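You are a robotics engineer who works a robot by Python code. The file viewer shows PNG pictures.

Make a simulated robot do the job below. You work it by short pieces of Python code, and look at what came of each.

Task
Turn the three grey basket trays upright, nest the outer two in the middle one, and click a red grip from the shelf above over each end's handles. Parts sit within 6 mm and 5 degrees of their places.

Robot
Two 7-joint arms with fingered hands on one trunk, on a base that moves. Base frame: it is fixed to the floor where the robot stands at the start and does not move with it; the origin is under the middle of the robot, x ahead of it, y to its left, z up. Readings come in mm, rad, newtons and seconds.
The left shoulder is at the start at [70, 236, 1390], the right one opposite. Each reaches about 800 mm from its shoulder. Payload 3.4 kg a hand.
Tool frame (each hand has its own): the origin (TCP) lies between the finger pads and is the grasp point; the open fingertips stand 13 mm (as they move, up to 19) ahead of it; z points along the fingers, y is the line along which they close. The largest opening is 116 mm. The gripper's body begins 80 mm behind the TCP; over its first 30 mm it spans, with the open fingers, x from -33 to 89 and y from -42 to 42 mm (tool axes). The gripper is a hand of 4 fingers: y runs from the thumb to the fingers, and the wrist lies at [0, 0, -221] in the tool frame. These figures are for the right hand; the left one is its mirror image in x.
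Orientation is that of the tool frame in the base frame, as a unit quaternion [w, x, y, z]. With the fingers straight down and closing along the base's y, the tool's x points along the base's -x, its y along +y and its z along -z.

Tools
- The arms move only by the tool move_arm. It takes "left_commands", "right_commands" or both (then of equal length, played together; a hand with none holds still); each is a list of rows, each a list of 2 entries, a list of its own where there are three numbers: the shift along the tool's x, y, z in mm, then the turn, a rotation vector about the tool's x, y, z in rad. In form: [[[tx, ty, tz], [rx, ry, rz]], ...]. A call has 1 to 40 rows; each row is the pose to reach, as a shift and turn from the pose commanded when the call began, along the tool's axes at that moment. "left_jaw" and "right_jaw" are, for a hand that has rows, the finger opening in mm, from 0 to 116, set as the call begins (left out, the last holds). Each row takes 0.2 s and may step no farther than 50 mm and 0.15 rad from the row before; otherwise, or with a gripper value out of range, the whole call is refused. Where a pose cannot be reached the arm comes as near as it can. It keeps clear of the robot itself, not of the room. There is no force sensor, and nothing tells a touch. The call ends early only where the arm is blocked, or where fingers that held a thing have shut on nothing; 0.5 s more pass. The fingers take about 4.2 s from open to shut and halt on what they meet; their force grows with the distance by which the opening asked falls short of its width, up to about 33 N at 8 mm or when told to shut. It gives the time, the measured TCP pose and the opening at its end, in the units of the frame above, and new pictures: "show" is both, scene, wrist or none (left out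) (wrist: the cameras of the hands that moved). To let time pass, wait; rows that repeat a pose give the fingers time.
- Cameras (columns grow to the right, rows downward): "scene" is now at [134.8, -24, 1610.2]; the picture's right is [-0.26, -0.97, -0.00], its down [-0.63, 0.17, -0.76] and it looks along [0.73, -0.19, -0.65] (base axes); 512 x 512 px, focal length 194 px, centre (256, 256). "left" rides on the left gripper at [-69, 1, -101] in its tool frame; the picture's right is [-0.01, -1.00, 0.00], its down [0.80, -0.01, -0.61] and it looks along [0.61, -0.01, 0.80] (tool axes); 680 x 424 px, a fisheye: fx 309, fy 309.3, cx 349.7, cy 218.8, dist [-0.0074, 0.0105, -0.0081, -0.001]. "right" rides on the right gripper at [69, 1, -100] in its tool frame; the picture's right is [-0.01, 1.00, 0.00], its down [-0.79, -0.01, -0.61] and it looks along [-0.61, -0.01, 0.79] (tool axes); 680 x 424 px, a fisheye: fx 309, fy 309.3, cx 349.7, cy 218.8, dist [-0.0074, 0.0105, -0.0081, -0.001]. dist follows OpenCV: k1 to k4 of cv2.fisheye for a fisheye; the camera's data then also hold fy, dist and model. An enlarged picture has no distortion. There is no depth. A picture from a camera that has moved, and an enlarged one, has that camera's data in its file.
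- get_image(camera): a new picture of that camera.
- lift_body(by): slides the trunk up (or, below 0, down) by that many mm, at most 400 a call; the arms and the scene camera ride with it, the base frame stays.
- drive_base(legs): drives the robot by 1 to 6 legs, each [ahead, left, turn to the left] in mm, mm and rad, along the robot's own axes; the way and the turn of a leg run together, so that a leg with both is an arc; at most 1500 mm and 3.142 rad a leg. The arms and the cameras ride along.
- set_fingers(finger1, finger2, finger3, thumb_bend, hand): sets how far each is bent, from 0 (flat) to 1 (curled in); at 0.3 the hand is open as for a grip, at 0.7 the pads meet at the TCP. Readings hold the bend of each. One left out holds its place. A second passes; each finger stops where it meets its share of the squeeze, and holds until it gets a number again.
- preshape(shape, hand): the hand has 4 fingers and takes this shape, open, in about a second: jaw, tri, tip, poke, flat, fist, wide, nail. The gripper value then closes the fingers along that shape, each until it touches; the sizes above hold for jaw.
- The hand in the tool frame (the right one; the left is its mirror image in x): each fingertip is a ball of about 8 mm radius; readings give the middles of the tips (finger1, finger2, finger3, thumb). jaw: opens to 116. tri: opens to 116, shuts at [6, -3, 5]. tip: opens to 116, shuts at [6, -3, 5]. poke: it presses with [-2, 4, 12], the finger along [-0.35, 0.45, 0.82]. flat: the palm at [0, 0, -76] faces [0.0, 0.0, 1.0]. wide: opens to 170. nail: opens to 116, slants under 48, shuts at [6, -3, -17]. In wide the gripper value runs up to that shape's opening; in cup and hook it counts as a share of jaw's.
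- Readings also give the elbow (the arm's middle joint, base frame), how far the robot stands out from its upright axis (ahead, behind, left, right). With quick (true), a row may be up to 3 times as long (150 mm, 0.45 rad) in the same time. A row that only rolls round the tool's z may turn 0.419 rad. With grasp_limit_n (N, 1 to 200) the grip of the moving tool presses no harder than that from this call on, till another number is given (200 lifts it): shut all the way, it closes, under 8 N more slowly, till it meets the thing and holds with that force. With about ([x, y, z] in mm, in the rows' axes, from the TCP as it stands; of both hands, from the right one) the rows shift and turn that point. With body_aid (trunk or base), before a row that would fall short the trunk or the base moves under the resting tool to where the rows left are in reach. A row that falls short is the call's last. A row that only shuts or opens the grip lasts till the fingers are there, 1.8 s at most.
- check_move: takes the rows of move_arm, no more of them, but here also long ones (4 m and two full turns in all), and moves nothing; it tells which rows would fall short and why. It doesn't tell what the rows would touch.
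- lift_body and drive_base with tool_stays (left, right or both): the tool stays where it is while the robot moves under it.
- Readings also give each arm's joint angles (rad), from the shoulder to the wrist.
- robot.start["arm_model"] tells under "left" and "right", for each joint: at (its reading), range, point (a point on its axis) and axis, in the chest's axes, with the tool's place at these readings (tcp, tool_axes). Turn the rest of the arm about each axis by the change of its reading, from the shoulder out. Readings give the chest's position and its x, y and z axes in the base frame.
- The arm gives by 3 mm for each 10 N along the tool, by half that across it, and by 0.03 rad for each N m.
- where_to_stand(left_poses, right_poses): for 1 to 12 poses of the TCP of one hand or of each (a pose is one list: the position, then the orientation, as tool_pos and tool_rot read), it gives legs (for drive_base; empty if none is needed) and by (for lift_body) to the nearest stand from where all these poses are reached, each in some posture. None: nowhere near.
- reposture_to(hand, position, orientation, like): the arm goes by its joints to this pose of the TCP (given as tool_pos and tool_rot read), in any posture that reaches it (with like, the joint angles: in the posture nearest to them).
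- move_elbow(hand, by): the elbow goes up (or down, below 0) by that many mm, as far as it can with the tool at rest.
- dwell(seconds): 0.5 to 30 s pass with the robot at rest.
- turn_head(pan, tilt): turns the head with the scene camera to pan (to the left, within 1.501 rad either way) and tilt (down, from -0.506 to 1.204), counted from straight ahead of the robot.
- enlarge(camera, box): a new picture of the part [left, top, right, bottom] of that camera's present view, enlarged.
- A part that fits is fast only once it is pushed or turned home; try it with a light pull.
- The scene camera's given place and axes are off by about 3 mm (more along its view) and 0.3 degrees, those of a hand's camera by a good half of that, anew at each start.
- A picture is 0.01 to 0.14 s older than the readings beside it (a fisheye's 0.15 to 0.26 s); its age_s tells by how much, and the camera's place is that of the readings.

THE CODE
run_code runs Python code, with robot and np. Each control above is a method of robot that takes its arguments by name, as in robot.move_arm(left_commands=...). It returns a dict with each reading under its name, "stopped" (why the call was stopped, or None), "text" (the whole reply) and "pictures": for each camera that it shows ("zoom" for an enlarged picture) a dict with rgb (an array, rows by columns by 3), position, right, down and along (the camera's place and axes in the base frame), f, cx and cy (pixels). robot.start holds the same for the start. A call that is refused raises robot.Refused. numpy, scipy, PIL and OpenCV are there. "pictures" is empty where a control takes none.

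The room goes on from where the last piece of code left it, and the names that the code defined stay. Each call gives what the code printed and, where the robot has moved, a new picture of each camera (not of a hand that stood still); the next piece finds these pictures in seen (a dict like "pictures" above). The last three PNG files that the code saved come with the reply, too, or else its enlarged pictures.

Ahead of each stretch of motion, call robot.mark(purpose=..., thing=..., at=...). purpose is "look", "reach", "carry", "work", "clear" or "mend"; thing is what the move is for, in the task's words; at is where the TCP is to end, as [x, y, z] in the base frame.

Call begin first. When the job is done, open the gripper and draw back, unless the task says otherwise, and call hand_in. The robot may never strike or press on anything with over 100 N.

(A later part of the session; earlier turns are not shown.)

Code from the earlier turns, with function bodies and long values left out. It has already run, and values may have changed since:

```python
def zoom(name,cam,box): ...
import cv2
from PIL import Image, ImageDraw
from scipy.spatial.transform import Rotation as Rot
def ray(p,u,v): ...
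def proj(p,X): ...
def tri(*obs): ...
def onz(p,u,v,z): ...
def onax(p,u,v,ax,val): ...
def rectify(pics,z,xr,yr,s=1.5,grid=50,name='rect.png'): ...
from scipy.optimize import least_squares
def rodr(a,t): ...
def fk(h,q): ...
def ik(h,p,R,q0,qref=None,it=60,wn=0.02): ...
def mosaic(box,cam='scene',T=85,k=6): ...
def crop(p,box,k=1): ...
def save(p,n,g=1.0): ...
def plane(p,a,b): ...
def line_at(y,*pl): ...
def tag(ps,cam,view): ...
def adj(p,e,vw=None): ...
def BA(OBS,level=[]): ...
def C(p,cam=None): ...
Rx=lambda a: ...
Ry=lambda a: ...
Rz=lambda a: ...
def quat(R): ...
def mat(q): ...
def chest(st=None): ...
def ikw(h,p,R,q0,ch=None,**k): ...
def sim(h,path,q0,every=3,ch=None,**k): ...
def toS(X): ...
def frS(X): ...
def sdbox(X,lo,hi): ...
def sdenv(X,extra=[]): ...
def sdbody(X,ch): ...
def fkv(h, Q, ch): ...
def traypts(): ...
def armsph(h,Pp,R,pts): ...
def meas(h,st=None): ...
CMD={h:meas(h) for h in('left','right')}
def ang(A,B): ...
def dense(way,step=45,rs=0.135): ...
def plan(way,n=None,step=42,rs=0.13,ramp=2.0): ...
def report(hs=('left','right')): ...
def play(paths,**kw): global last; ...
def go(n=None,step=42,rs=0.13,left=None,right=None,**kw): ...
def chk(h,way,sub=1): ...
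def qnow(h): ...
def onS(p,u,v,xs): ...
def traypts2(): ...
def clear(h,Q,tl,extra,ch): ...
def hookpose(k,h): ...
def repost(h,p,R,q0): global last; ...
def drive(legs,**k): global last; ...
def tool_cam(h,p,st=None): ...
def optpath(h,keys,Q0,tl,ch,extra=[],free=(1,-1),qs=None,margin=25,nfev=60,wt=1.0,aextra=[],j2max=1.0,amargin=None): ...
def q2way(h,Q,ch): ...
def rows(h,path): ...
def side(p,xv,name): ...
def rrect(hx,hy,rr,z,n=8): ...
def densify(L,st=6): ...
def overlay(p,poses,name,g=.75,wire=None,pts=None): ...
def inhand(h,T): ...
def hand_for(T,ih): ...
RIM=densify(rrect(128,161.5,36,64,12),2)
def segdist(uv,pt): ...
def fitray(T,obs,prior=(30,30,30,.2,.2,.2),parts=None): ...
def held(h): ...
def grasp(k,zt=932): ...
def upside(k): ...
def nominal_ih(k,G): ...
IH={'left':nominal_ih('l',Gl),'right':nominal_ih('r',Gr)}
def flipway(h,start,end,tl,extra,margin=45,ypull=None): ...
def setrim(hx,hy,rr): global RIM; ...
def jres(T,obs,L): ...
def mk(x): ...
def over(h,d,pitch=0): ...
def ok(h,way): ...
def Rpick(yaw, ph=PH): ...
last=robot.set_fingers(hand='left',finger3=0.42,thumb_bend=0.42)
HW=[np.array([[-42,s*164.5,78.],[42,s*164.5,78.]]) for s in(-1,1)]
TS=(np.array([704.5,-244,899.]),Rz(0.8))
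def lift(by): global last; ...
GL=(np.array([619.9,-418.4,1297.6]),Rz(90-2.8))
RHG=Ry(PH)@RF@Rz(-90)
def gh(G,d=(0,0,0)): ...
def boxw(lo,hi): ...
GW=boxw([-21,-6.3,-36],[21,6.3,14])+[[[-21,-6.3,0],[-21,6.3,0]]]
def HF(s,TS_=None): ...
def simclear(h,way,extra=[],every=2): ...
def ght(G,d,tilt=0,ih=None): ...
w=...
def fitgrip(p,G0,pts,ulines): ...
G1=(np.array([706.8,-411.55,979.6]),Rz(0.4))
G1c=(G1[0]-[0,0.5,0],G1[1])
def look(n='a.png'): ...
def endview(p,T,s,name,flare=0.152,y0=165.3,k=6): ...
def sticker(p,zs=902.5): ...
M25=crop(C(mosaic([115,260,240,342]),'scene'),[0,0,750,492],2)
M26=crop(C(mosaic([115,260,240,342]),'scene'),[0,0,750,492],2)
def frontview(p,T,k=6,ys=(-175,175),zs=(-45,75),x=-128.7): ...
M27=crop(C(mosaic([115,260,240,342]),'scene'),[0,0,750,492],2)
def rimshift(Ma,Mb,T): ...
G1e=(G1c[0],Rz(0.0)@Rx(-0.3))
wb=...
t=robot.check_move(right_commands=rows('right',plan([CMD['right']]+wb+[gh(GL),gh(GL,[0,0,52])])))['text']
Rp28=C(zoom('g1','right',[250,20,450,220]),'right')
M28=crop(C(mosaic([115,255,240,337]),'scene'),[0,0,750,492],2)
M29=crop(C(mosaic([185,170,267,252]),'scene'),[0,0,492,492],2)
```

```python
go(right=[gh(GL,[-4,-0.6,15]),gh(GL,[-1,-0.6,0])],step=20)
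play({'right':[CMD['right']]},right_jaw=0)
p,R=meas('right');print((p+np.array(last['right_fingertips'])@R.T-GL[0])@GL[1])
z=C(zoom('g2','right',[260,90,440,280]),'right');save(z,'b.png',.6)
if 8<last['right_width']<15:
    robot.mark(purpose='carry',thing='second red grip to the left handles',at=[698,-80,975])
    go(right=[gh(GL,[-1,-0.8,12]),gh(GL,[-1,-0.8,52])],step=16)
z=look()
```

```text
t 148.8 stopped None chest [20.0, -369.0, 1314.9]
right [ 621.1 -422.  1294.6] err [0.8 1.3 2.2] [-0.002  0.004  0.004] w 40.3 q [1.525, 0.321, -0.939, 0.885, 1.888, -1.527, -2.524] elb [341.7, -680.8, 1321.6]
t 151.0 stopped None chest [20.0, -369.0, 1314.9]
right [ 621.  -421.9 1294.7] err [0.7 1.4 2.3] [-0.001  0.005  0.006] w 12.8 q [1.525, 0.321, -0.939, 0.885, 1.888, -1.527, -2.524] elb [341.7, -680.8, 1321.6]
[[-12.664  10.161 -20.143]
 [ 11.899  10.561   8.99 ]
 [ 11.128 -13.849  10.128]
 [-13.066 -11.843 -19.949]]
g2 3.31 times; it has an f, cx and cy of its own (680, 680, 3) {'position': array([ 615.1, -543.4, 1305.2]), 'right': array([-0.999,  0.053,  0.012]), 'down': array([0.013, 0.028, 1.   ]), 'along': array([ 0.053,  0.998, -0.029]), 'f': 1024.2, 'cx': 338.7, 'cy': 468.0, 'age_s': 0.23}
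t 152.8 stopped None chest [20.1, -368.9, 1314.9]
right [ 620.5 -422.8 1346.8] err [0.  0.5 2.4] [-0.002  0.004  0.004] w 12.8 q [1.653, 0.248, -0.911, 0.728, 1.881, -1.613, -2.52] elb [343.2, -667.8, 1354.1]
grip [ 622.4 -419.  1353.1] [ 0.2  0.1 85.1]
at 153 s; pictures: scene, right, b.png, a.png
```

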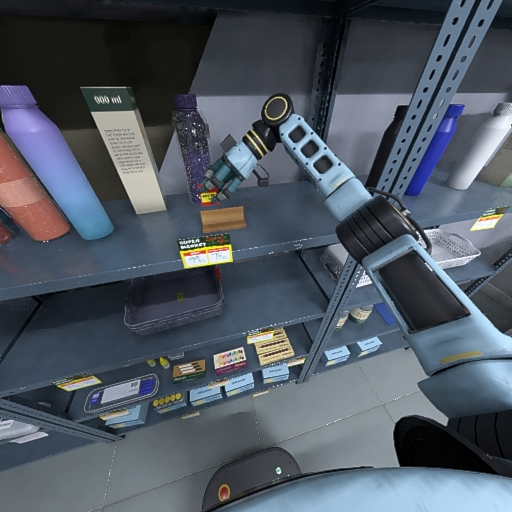

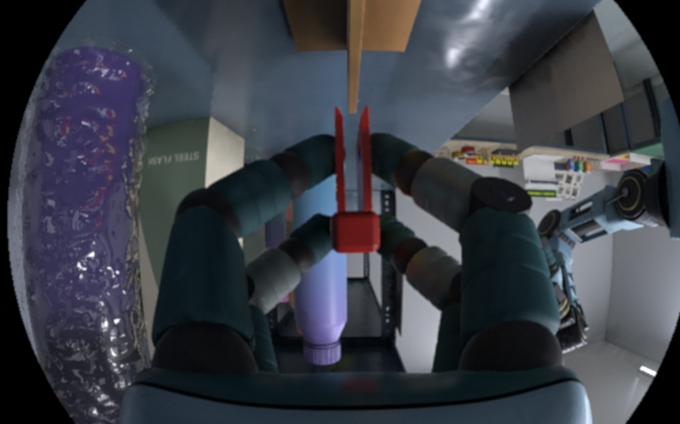

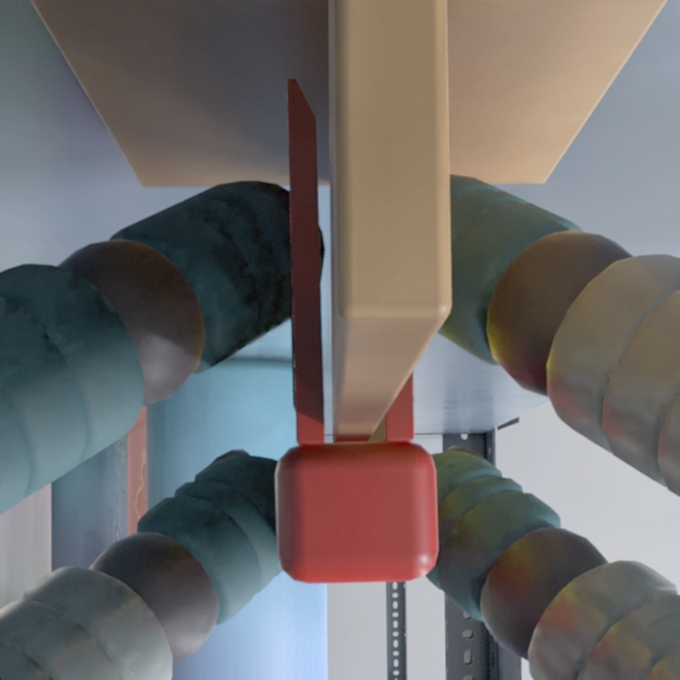

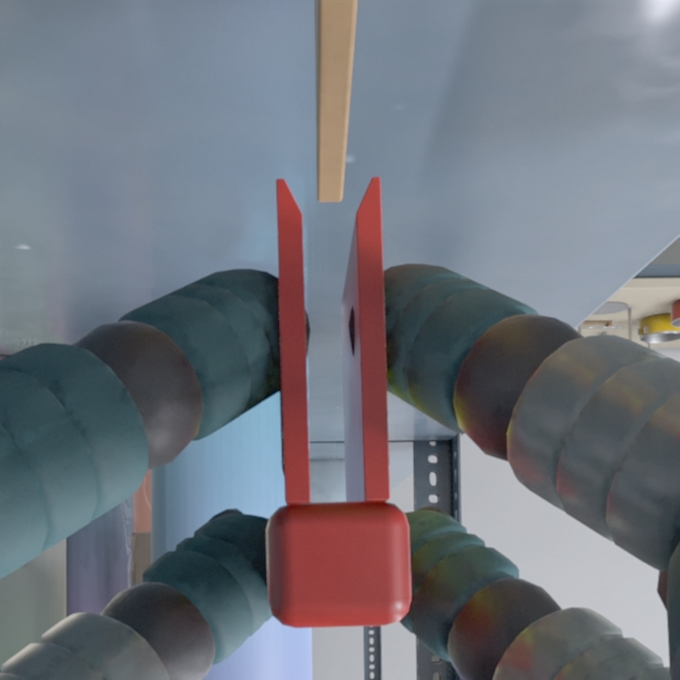

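```python
def fitgrip2(p,G0,pts,ulines):
    def pose(x):return G0[0]+G0[1]@x[:3],G0[1]@Rot.from_rotvec(x[3:]).as_matrix()
    def f(x):
        c,R=pose(x);r=[]
        for X,uv in pts:r+=list(proj(p,c+R@np.array(X,float))[0]-uv)
        for X,u in ulines:r.append(proj(p,c+R@np.array(X,float))[0][0]-u)
        return np.r_[r,x/[6,6,6,.05,.01,.05]]
    s=least_squares(f,np.zeros(6),x_scale=[1,1,1,.01,.01,.01]);print('res',s.fun.round(1));return pose(s.x)
KP=[[-21,-5.85,-36],[-21,5.85,-36],[-21,-5.85,0],[-21,5.85,0],[-21,-3,-32],[-21,3,-32],[21,3,-32]]
G=held('right')
Ga=fitgrip2(z,G,list(zip(KP,[(292,194),(395,194),(293,519),(397,518),(316,231),(371,231),(349,325)])),[([21,3,-2],350),([21,-5.85,-5],291)])
Gb=fitgrip2(z,G,list(zip(KP,[(276,179),(380,177),(285,503),(389,501),(302,215),(356,214),(343,308)])),[([21,3,-2],347)])
dp=Ga[1].T@(Gb[0]-Ga[0]);dR=Ga[1].T@Gb[1];print(dp,Rot.from_matrix(dR).as_euler('xyz',degrees=True))
IH1=IH['right'];IH['right']=(IH1[0]+IH1[1]@dp,IH1[1]@dR)
w2=[(np.array([560,-460,1375.]),Rz(80)@RHG),w[1],w[2],w[3],(np.array([505,-400,1035.]),Rz(14)@Ry(-9)@RHG)]
t=robot.check_move(right_commands=rows('right',plan([CMD['right']]+w2)))['text'];print(t)
if t.startswith('every'):
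    go(right=w2,step=38)
    if not last['stopped']:drive([[-5,290,0]])
M30=crop(C(mosaic([135,250,290,335]),'scene'),[0,0,930,510],1.7);overlay(M30,[TS],'a.png',.6,wire=[RIM]+HW)
```

```text
res [-1.1  0.4  1.   1.2 -1.2 -0.5  1.1  0.2  0.7 -0.8 -0.4 -0.4 -0.7 -0.2 -0.8  1.5 -0.5 -0.   0.   0.1 -0.1  0.1]
res [-0.4  0.5  0.7  0.3 -1.   0.1  0.6 -0.6  0.2 -0.2  0.1 -0.4 -0.6  0.4  0.5 -0.4 -0.1 -0.3 -0.4  1.5  0.4]
[ 0.621 -0.523 -2.208] [-1.296  0.931  0.946]
every row is in reach
right fingertips at the last pose, as now bent (base frame): [[496.0, -392.0, 1018.0], [514.0, -385.0, 1051.0], [520.0, -409.0, 1051.0], [501.0, -412.0, 1018.0]]
t 157.3 stopped None chest [18.5, -369.7, 1314.6]
right [ 504.9 -401.  1035. ] err [-0.1 -1.   0. ] [ 0.001 -0.002  0.004] w 12.9 q [0.562, 0.541, -1.206, 2.117, -0.188, -1.227, -0.456] elb [215.3, -733.2, 1109.8]
t 159.9 stopped None chest [24.1, -78.3, 1313.6]
left [ 389.7  202.6 1373.6] err [0. 0. 0.] [0. 0. 0.] w 27.2 q [-0.164, 1.721, 1.147, 2.299, -1.265, 1.768, 0.866] elb [136.3, 417.7, 1376.8]
right [ 511.  -108.3 1036.2] err [0. 0. 0.] [0. 0. 0.] w 12.8 q [0.562, 0.541, -1.204, 2.117, -0.185, -1.23, -0.456] elb [219.9, -441.4, 1109.2]
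[19.9, -78.2, -0.038]
at 160 s; pictures: scene, right, left, a.png
```

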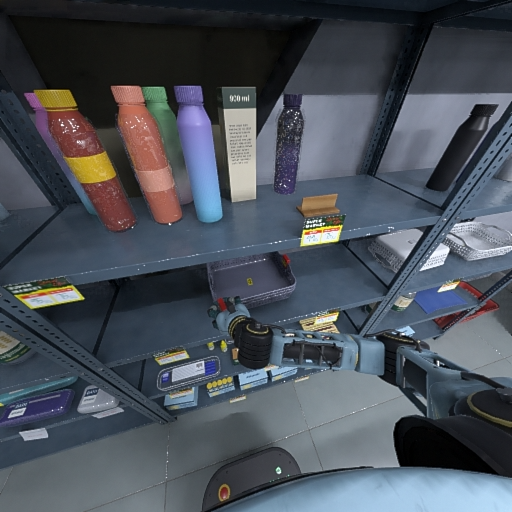

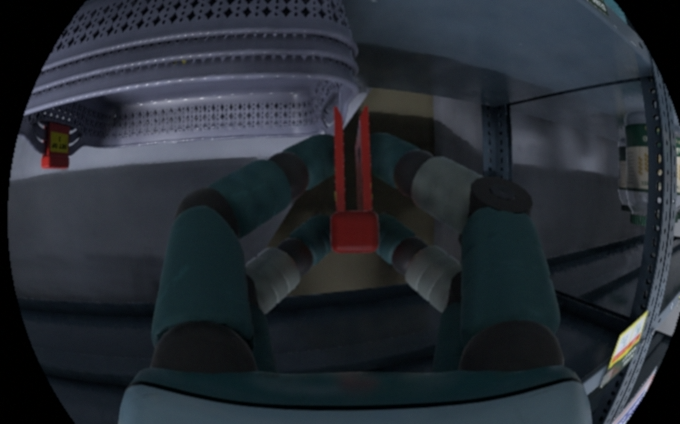

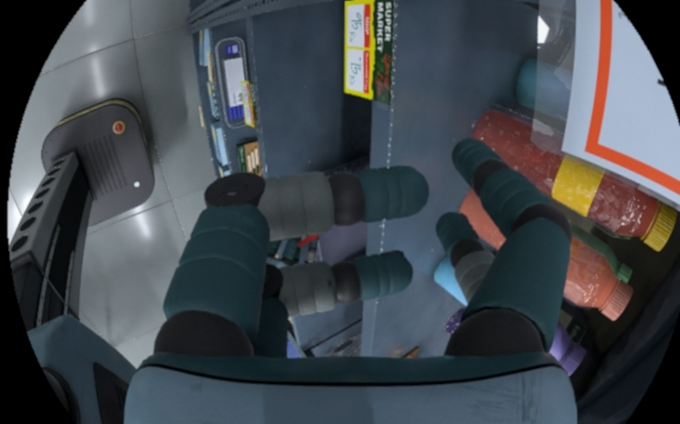

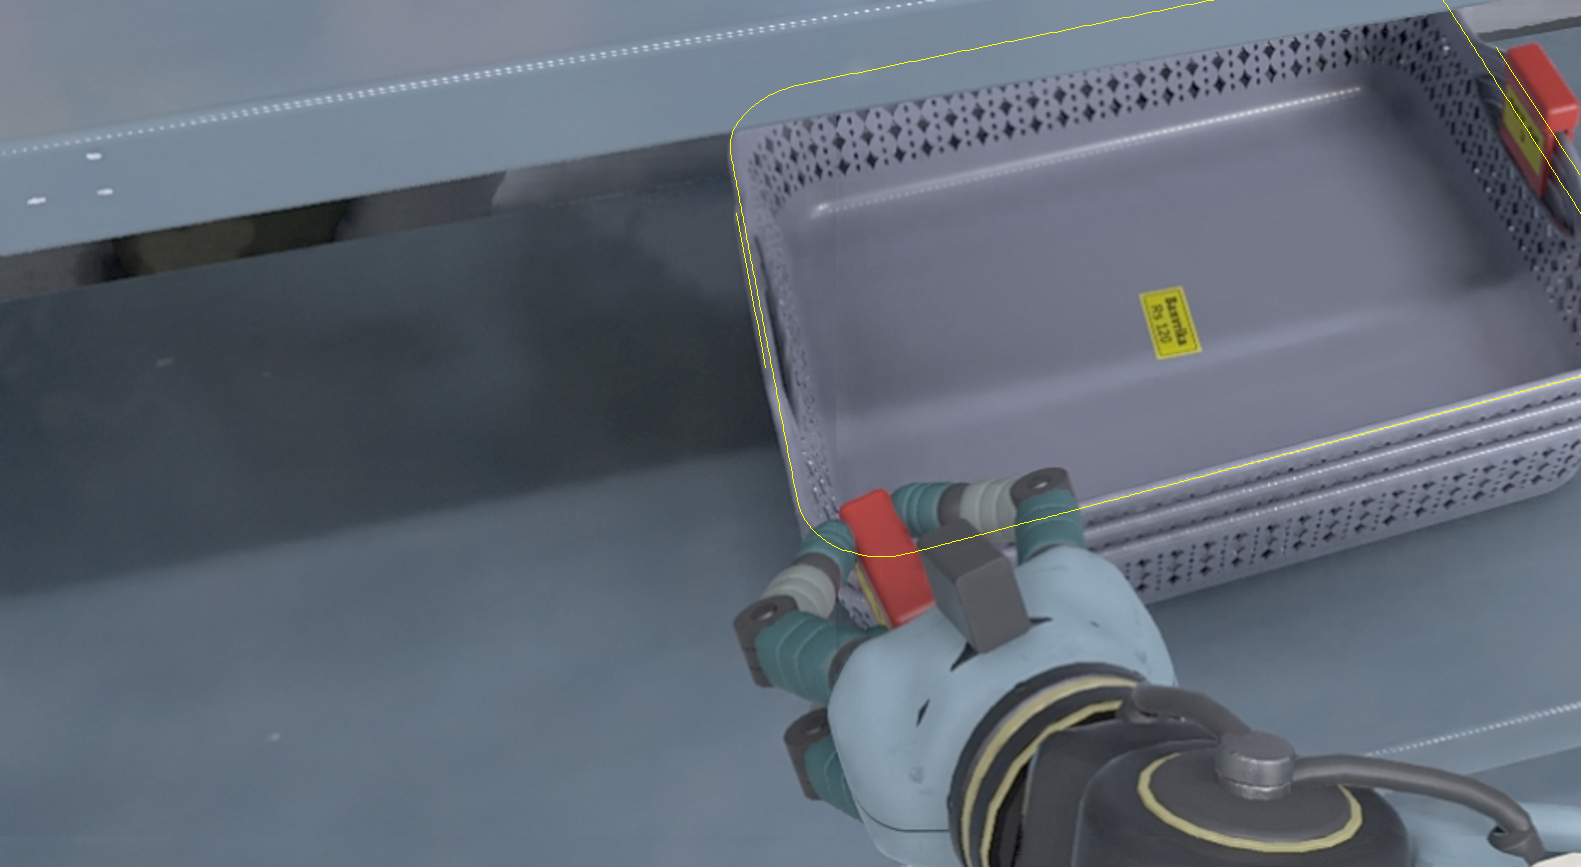

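```python
import inspect
print(IH['right']); print(G1); print(CMD['right']); print(meas('right'))
```

```text
(array([-5.998, -2.227,  0.927]), array([[-0.616,  0.004, -0.787],
       [-0.024,  0.999,  0.023],
       [ 0.787,  0.033, -0.616]]))
(array([ 706.8 , -411.55,  979.6 ]), array([[ 1.   , -0.007,  0.   ],
       [ 0.007,  1.   ,  0.   ],
       [ 0.   ,  0.   ,  1.   ]]))
(array([ 511. , -108.3, 1036.2]), array([[-0.487, -0.243,  0.839],
       [-0.122,  0.97 ,  0.21 ],
       [-0.865, -0.   , -0.502]]))
(array([ 511. , -108.3, 1036.2]), array([[-0.487, -0.243,  0.839],
       [-0.122,  0.97 ,  0.21 ],
       [-0.865, -0.   , -0.502]]))
at 160 s; pictures: none, as the robot has not moved
```

```python
print(TS, HF(1))
print(HW); print(GW)
M31=mosaic([180,235,310,320])
overlay(M31,[TS],'a.png',.75,wire=HW if isinstance(HW,list) and np.ndim(HW[0])==2 else [HW])
pr=C(robot.get_image(camera='right')['pictures']['right'],'right')
overlay(pr,[TS],'b.png',.7,wire=HW if isinstance(HW,list) and np.ndim(HW[0])==2 else [HW])
z=look('c.png')
```

```text
(array([ 704.5, -244. ,  899. ]), array([[ 1.   , -0.014,  0.   ],
       [ 0.014,  1.   ,  0.   ],
       [ 0.   ,  0.   ,  1.   ]])) (array([702.192, -78.716, 979.6  ]), array([[ 1.   , -0.014,  0.   ],
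       [ 0.014,  1.   ,  0.   ],
       [ 0.   ,  0.   ,  1.   ]]))
[array([[ -42. , -164.5,   78. ],
       [  42. , -164.5,   78. ]]), array([[-42. , 164.5,  78. ],
       [ 42. , 164.5,  78. ]])]
[[[-21, -6.3, -36], [-21, 6.3, -36], [-21, 6.3, 14], [-21, -6.3, 14], [-21, -6.3, -36]], [[21, -6.3, -36], [21, 6.3, -36], [21, 6.3, 14], [21, -6.3, 14], [21, -6.3, -36]], [[-21, -6.3, -36], [21, -6.3, -36]], [[-21, -6.3, 14], [21, -6.3, 14]], [[-21, 6.3, -36], [21, 6.3, -36]], [[-21, 6.3, 14], [21, 6.3, 14]], [[-21, -6.3, 0], [-21, 6.3, 0]]]
grip [ 515.2 -109.5 1040.9] [-1.2 -7.9 12.7]
at 160 s; pictures: a.png, b.png, c.png
```

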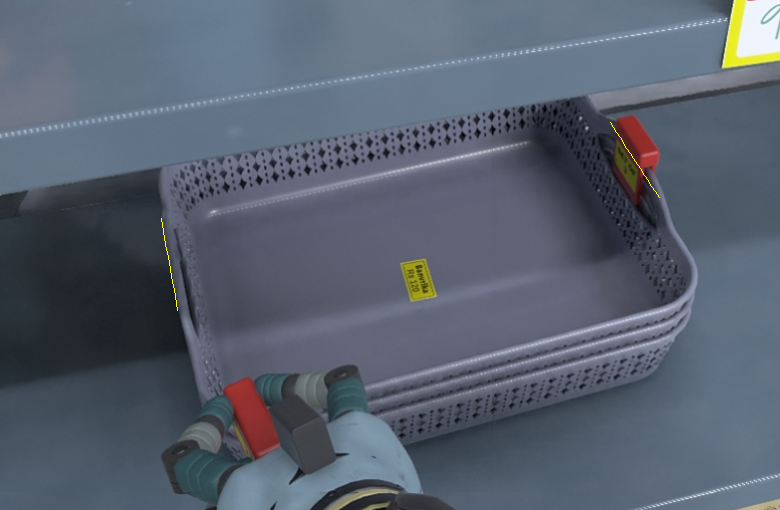

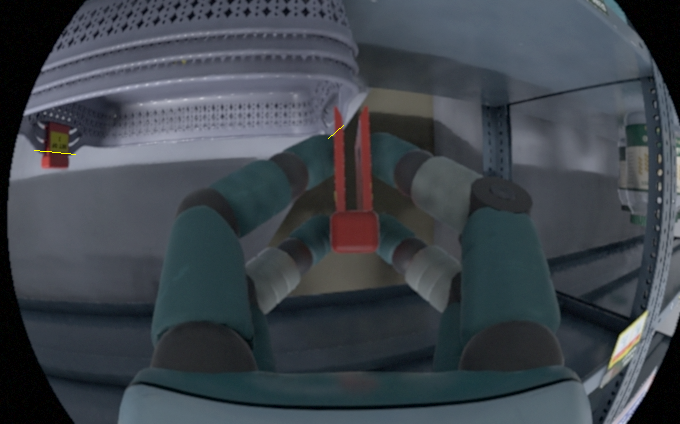

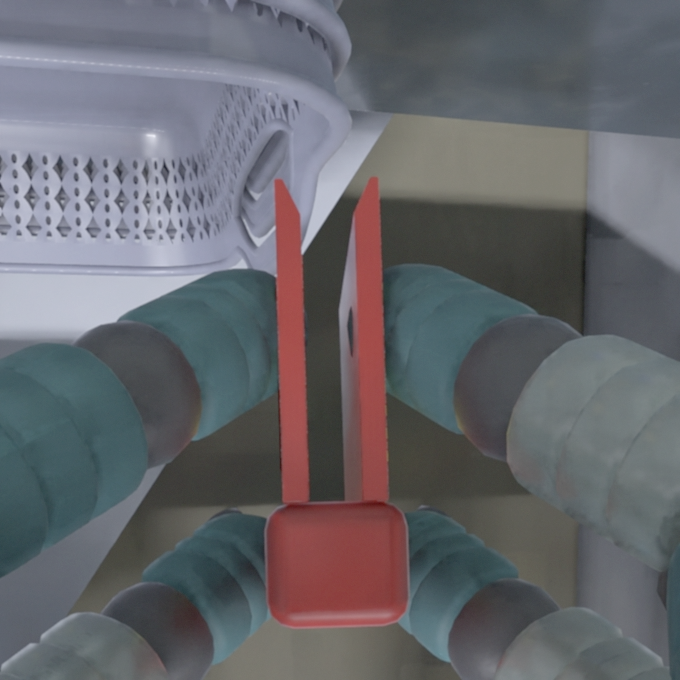

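```python
G2=(np.array([702.,-80,979.6]),Rz(0.5))
way=[ght(G2,[-85,0,52],10),ght(G2,[-12,0,48],10)]
chk('right',way+[ght(G2,[-2,0,37.5],6),ght(G2,[0,0,18],0),ght(G2,[0,0,-5],0)])
for w in way: print(w[0].round(1), (w[0]+w[1]@[0,0,-221]).round(1), (w[0]+w[1]@[69,1,-100]).round(1))
```

```text
9 every row is in reach
right fingertips at the last pose, as now bent (base frame): [[689.0, -69.0, 953.0], [712.0, -67.0, 983.0], [712.0, -92.0, 983.0], [689.0, -90.0, 953.0]]
[ 613.3  -78.6 1026.8] [ 418.4  -87.6 1130.6] [ 492.6  -81.6 1012.9]
[ 686.3  -77.9 1022.8] [ 491.4  -86.9 1126.6] [ 565.6  -81.  1008.9]
at 160 s; pictures: scene
```

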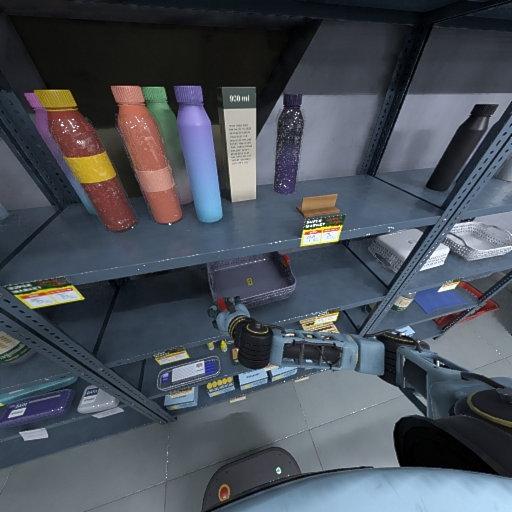

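```python
robot.mark(purpose='carry',thing='second red grip to the left handles',at=[float(v) for v in ght(G2,[0,0,0],0)[0].round(0)])
go(right=way,step=36)
z=look('a.png')
pr=C(robot.get_image(camera='right')['pictures']['right'],'right');save(pr,'b.png',.7)
```

```text
t 162.6 stopped None chest [25.0, -77.8, 1313.7]
right [ 686.6  -79.7 1021.4] err [ 0.3 -1.8 -1.4] [ 0.001  0.001 -0.003] w 12.7 q [0.806, 0.07, -1.1, 1.244, -0.211, -1.0, -0.396] elb [292.4, -323.1, 1132.8]
grip [ 690.3  -81.9 1026.2] [  0.1 -10.    0.3]
at 163 s; pictures: scene, right, a.png, b.png
```

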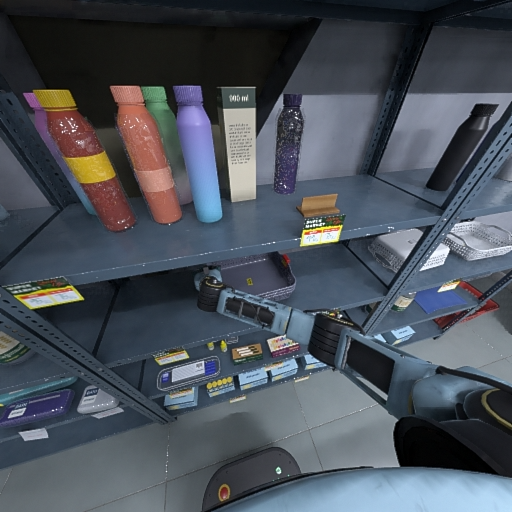

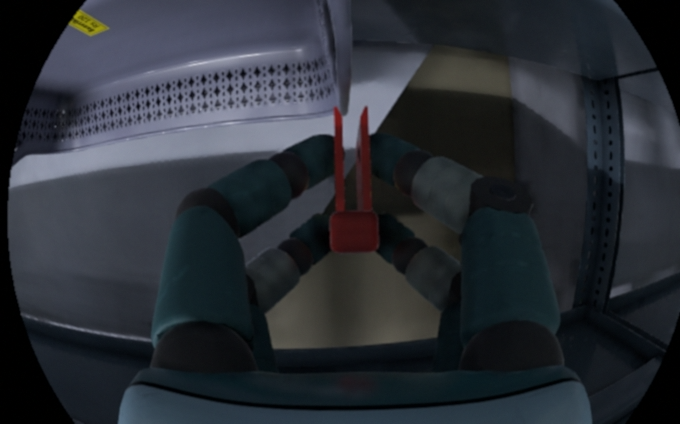

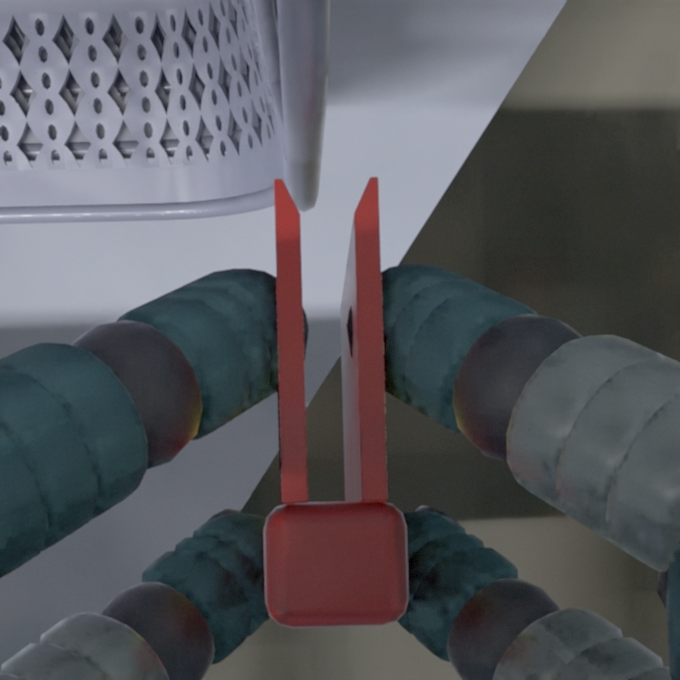

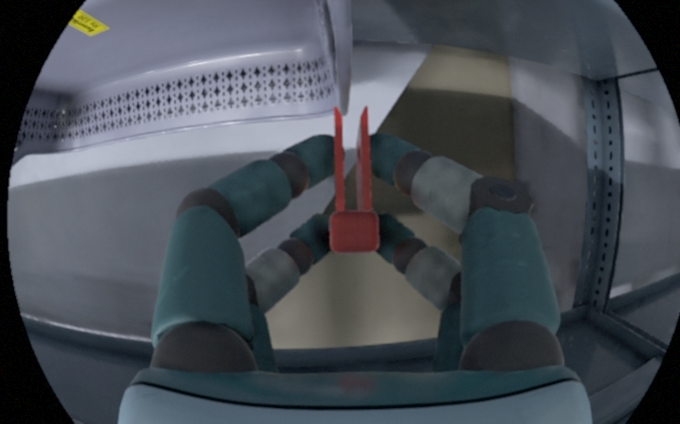

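```python
z2=C(robot.enlarge(camera='right',box=[270,0,430,160])['pictures']['zoom'],'right')
Gh=held('right')
I=Image.fromarray((255*(np.array(z2['rgb'])/255.)**.55).astype(np.uint8));I.save('b.png');d=ImageDraw.Draw(I)
for L in GW:d.line([tuple(a) for a in proj(z2,Gh[0]+densify(np.array(L,float))@Gh[1].T)],fill='yellow')
for x in range(-50,51,10):
    u,v=proj(z2,[G2[0]+G2[1]@[x,0,0]])[0];d.ellipse([u-2,v-2,u+2,v+2],outline='lime' if x else 'cyan');d.text((u+40,v-5),str(x),fill='lime')
for L in (RIM if np.ndim(RIM[0])==2 else [RIM]):
    P_=TS[0]+densify(np.array(L,float))@TS[1].T
    P_=P_[P_[:,0]>640]
    for u,v in proj(z2,P_):d.ellipse([u-1,v-1,u+1,v+1],fill='cyan')
I.save('a.png')
print(z2['position'],z2['f'])
```

```text
[ 566.661  -86.092 1009.16 ] 983.2
at 163 s; pictures: b.png, a.png
```

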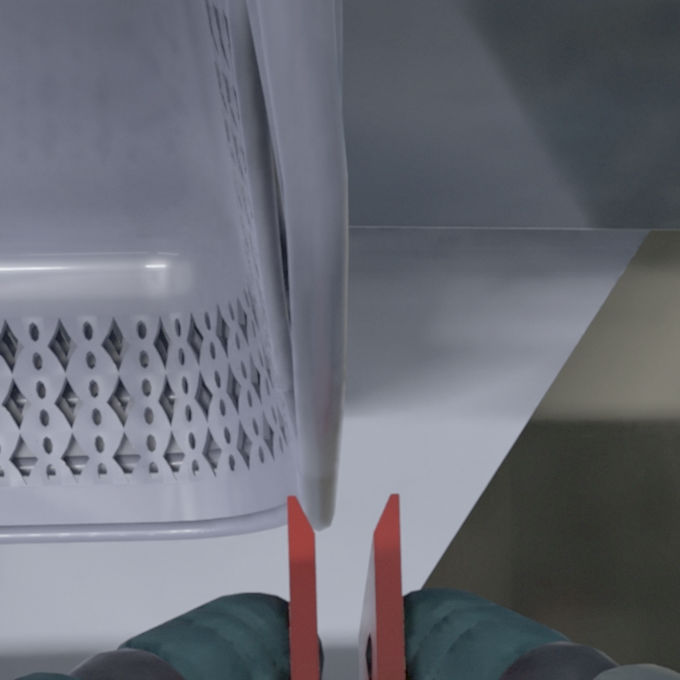

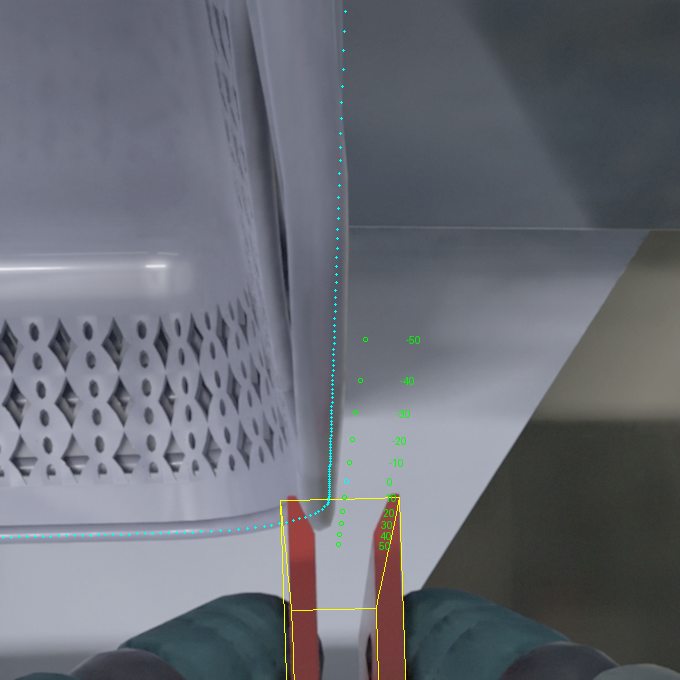

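```python
z3=C(robot.enlarge(camera='right',box=[45,0,135,90])['pictures']['zoom'],'right');save(z3,'a.png',.6)
def ycent(p):
    a=np.array(p['rgb']).astype(float);m=((a[...,0]+a[...,1])/2-a[...,2]>20)
    m=cv2.morphologyEx(m.astype(np.uint8),cv2.MORPH_CLOSE,np.ones((9,9),np.uint8))
    n,l,s,c=cv2.connectedComponentsWithStats(m);return [(c[i].round(1),s[i,4]) for i in range(1,n) if s[i,4]>200]
print(ycent(z3),ycent(M31))
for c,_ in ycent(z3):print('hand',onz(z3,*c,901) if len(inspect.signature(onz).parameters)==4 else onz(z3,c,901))
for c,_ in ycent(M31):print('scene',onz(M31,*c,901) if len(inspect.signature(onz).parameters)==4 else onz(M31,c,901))
M32=mosaic([180,235,310,320]);overlay(M32,[held('right')],'b.png',.7,wire=GW)
```

```text
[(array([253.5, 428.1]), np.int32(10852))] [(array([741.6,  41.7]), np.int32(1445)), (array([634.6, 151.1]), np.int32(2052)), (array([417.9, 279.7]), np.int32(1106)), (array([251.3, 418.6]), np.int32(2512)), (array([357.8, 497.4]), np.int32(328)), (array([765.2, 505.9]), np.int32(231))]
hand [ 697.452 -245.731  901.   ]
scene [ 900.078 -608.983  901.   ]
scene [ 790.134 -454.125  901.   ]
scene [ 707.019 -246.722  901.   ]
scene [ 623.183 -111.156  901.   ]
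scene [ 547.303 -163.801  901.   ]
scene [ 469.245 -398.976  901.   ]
at 163 s; pictures: a.png, b.png
```

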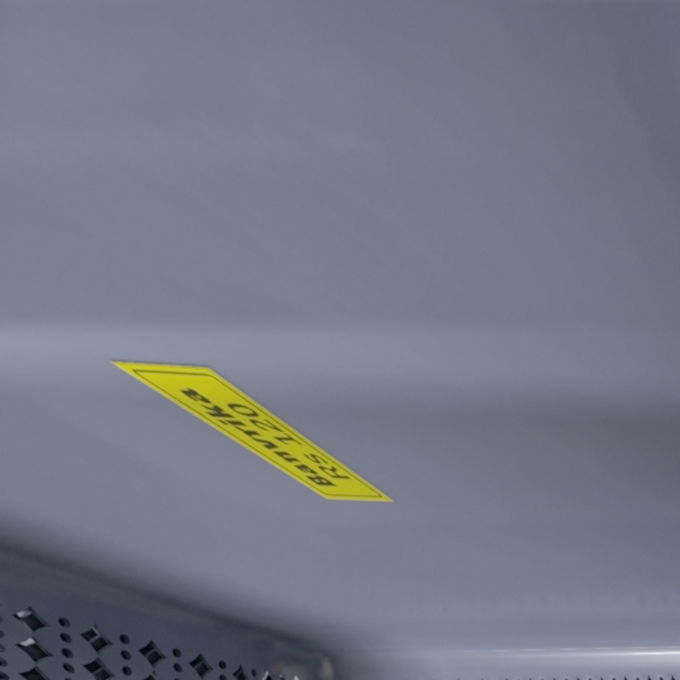

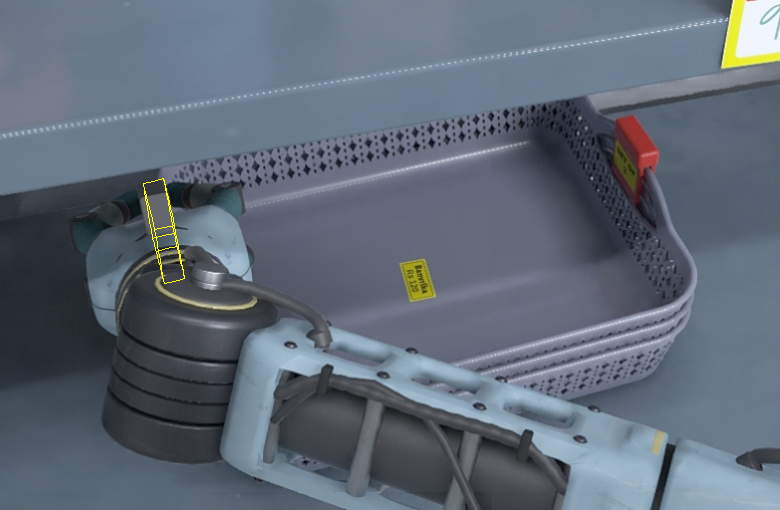

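```python
for zz in (899,900,901,902):
    Pq=np.array([onz(z3,u,v,zz) for u,v in[(110,360),(210,366),(394,501),(328,499)]]);print(zz,Pq.mean(0).round(1),np.linalg.norm(Pq-np.roll(Pq,1,0),axis=1).round(1))
print(Pq.round(1))
Ps=np.array([onz(M32,u,v,901) for u,v in[(399.5,263),(425,258.5),(437,296.5),(410,301.5)]]);print(Ps.round(1),Ps.mean(0).round(1))
print('grip1 in scene',onz(M32,638,137,995).round(1))
overlay(M32,[TS],'a.png',.7,wire=(RIM if np.ndim(RIM[0])==2 else [RIM])+HW)
```

```text
899 [ 704.  -248.4  899. ] [38.7 19.5 38.5 18.8]
900 [ 702.8 -247.   900. ] [38.3 19.3 38.2 18.7]
901 [ 701.5 -245.5  901. ] [38.  19.1 37.8 18.5]
902 [ 700.3 -244.   902. ] [37.6 18.9 37.5 18.3]
[[ 681.  -252.   902. ]
 [ 682.1 -233.1  902. ]
 [ 719.5 -236.3  902. ]
 [ 718.5 -254.6  902. ]]
[[ 726.9 -238.7  901. ]
 [ 725.7 -257.9  901. ]
 [ 687.8 -256.   901. ]
 [ 688.9 -236.3  901. ]] [ 707.3 -247.2  901. ]
grip1 in scene [ 709.2 -411.1  995. ]
at 163 s; pictures: a.png
```

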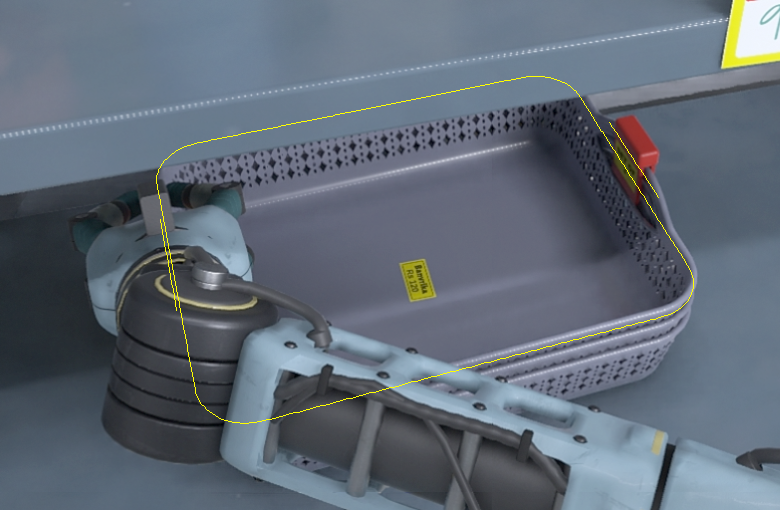

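```python
G2=(np.array([702.5,-82.6,979.6]),Rz(0.6))
play({'right':[ght(G2,[-8,1,46],9),ght(G2,[-4,0,42.5],7.5),ght(G2,[-2,0,39.5],6)]})
z=look('a.png')
z2=C(robot.enlarge(camera='right',box=[270,0,430,160])['pictures']['zoom'],'right');save(z2,'b.png',.55)
```

```text
t 163.8 stopped None chest [25.0, -77.9, 1313.7]
right [ 698.3  -82.9 1013.3] err [ 1.8 -2.5 -1.3] [ 0.002 -0.004 -0.003] w 12.7 q [0.841, 0.044, -1.077, 1.162, -0.115, -0.983, -0.459] elb [296.3, -311.8, 1141.5]
grip [ 702.3  -85.1 1017.9] [ 0.1 -6.2  0.4]
at 164 s; pictures: scene, right, a.png, b.png
```

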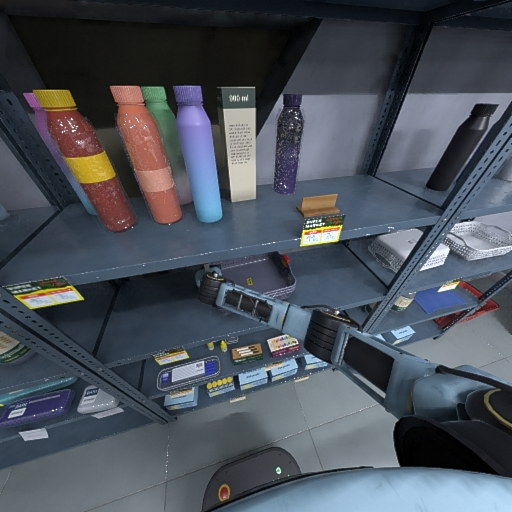

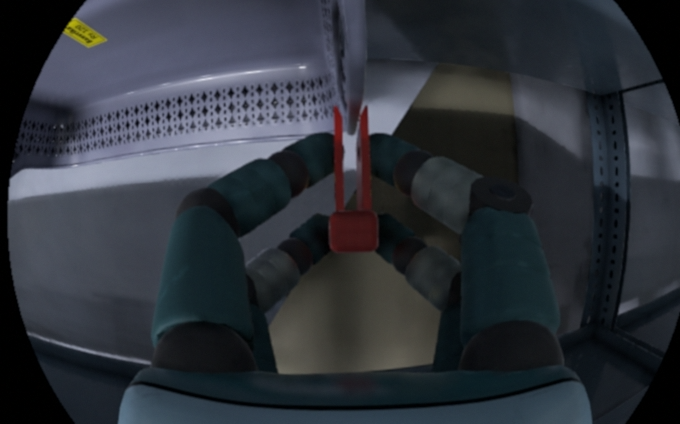

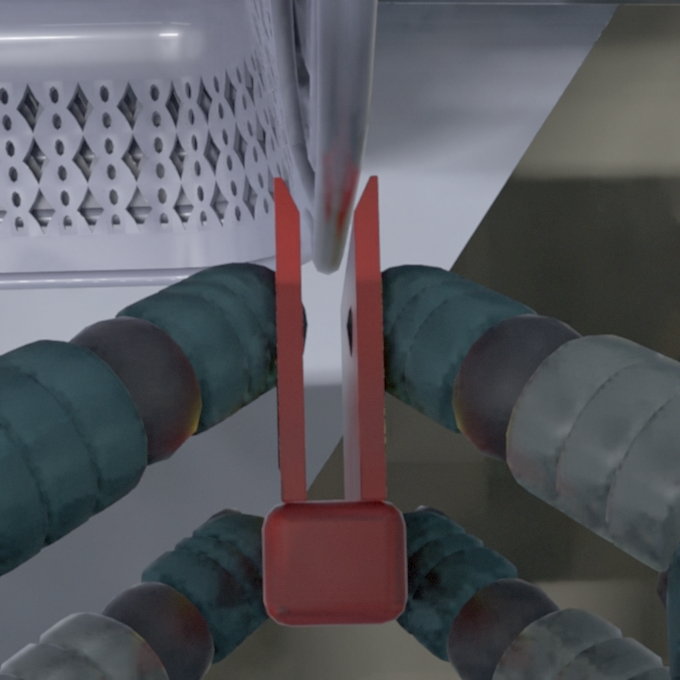

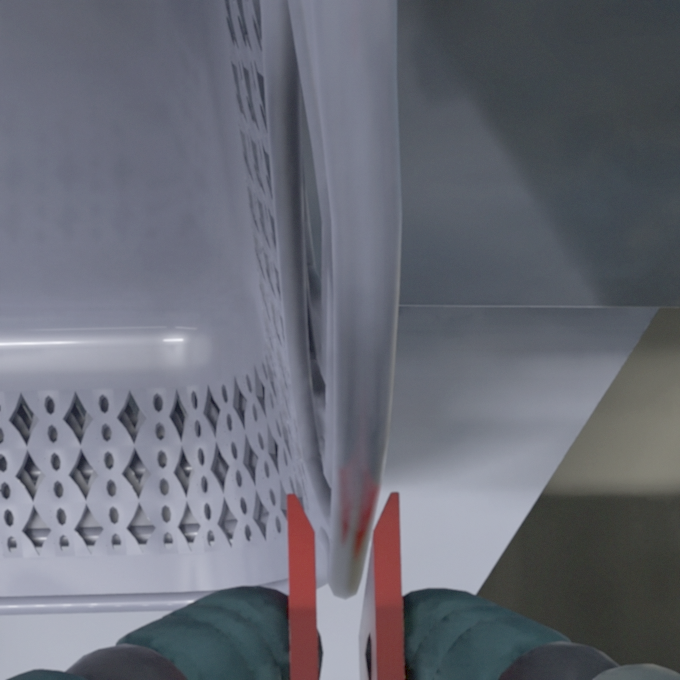

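```python
G2=(np.array([702.,-81.7,979.6]),Rz(0.6))
robot.mark(purpose='work',thing='click the second red grip over the left handles',at=[float(v) for v in ght(G2,[0,0,0],0)[0].round(0)])
play({'right':[ght(G2,[-1.5,0,36.5],5),ght(G2,[-1,0,31],3),ght(G2,[-.5,0,24],1),ght(G2,[0,0,18],0)]})
z=look('a.png')
```

```text
t 165.0 stopped None chest [25.1, -77.8, 1313.7]
right [698.  -80.9 992.4] err [ 0.5 -1.4 -1.1] [ 0.002  0.002 -0.004] w 12.7 q [0.867, -0.005, -1.056, 1.056, -0.003, -0.979, -0.536] elb [300.7, -301.0, 1149.3]
grip [702.5 -83.1 996.5] [0.1 0.1 0.4]
at 165 s; pictures: scene, right, a.png
```

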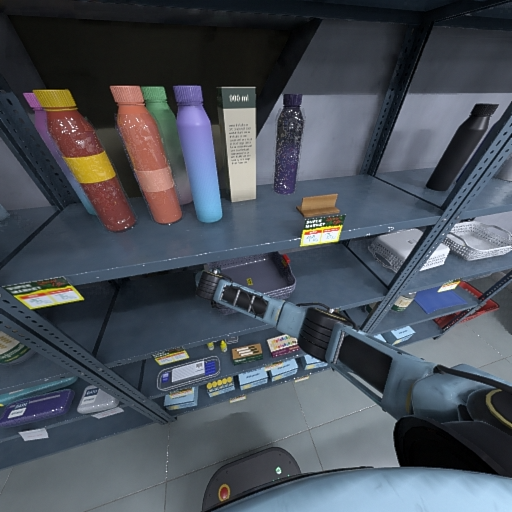

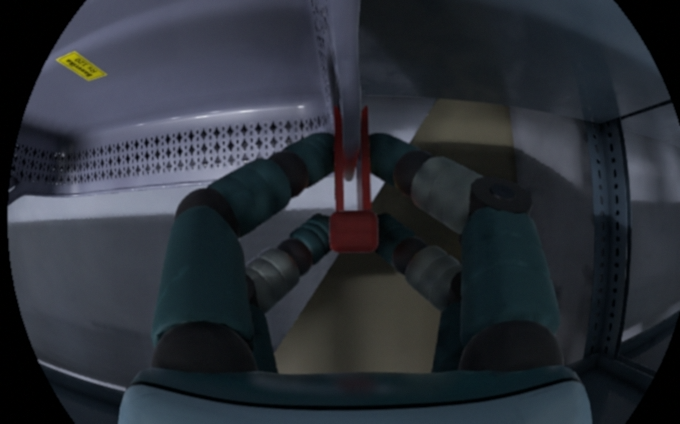

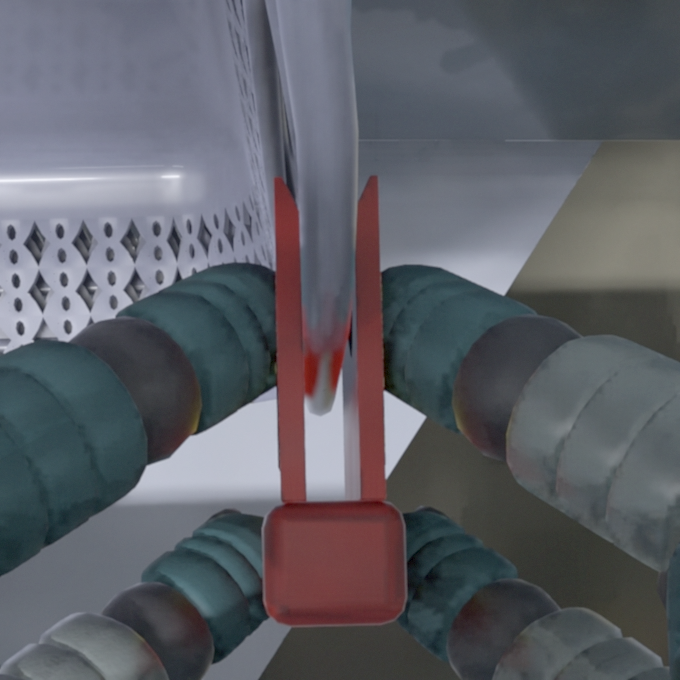

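```python
G2p=(np.array([702.,-81.3,979.6]),Rz(0.6)@Rx(1.5))
G2h=(np.array([702.,-81.5,979.6]),Rz(0.6)@Rx(0.8))
play({'right':[ght(G2h,[0,0,13]),ght(G2p,[0,0,7]),ght(G2p,[0,0,2]),ght(G2p,[0,0,-2]),ght(G2p,[0,0,-4.5]),ght(G2p,[0,0,-4.5]),ght(G2p,[0,0,-4.5])]})
z=look('a.png')
M33=mosaic([180,235,310,320]);save(M33,'b.png',.7)
```

```text
t 166.6 stopped None chest [22.3, -79.2, 1314.8]
right [697.6 -81.4 975.1] err [ 0.1 -2.5  4. ] [-0.002 -0.     0.005] w 12.9 q [0.848, -0.012, -1.058, 1.005, -0.014, -0.908, -0.517] elb [298.5, -299.5, 1143.0]
grip [702.1 -83.6 979.1] [ 1.4 -0.   0.9]
at 167 s; pictures: scene, right, a.png, b.png
```

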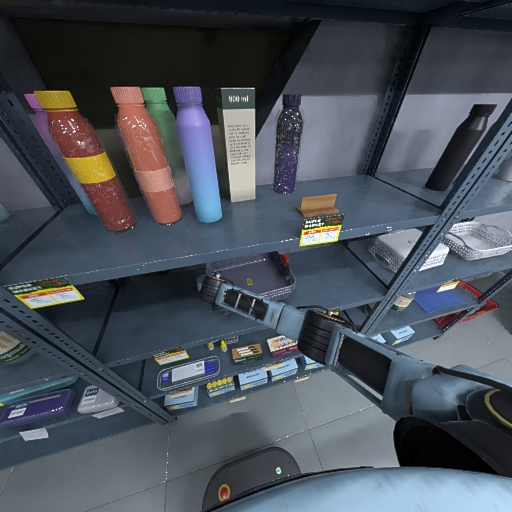

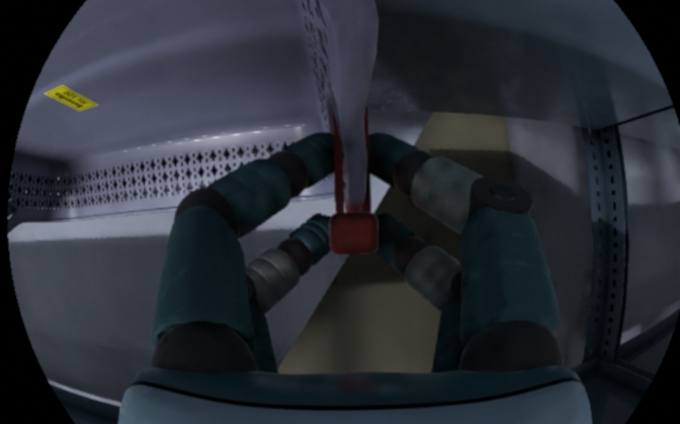

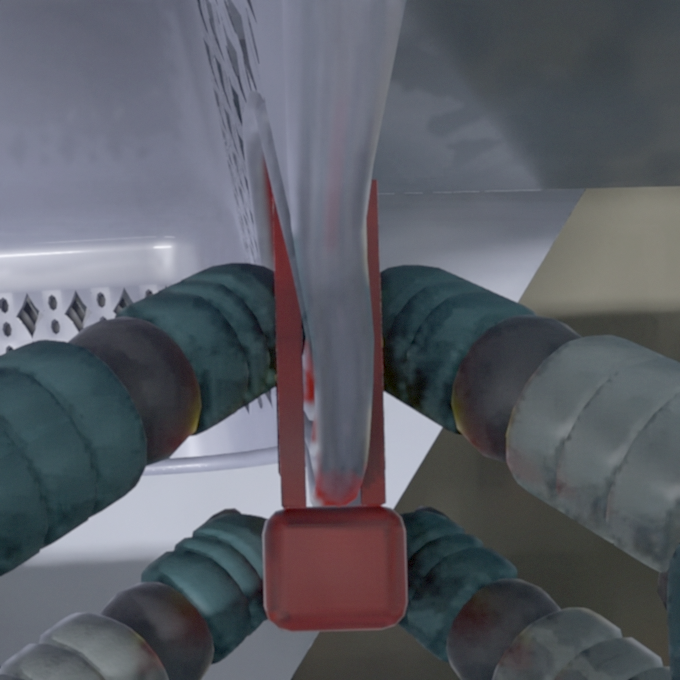

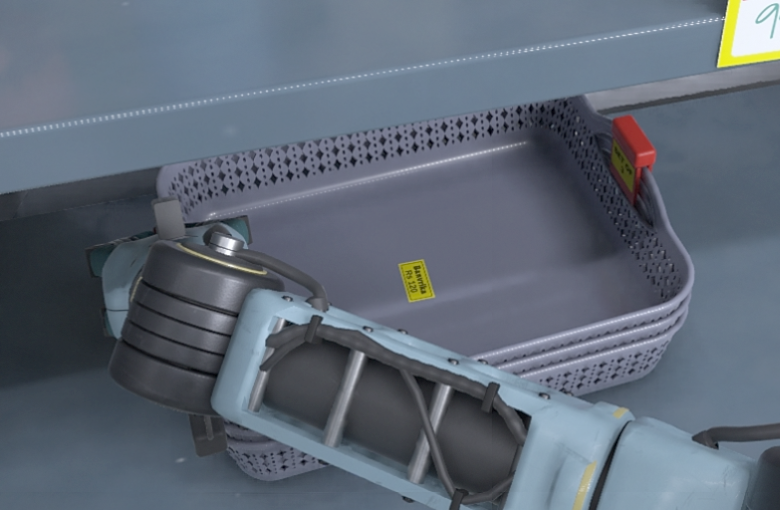

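```python
play({'right':[ght(G2h,[0,0,-1]),ght(G2,[0,0,3]),ght(G2,[0,0,7]),ght(G2,[0,0,7]),ght(G2,[0,0,7])]})
z=look('a.png')
M34=mosaic([180,235,310,320]);save(M34,'b.png',.7)
rimshift(M33,M34,TS)
```

```text
t 167.7 stopped None chest [25.9, -78.9, 1314.3]
right [697.1 -82.2 981.7] err [-0.4 -2.7 -0.8] [0.002 0.002 0.001] w 12.8 q [0.853, -0.005, -1.058, 1.037, -0.01, -0.951, -0.532] elb [297.7, -296.7, 1144.2]
grip [701.6 -84.4 985.8] [0.1 0.1 0.6]
left [5.83, 7.67, 0.0]
mid [-0.17, 7.17, 8.5]
right [-1.33, -1.5, -1.5]
at 168 s; pictures: scene, right, a.png, b.png
```

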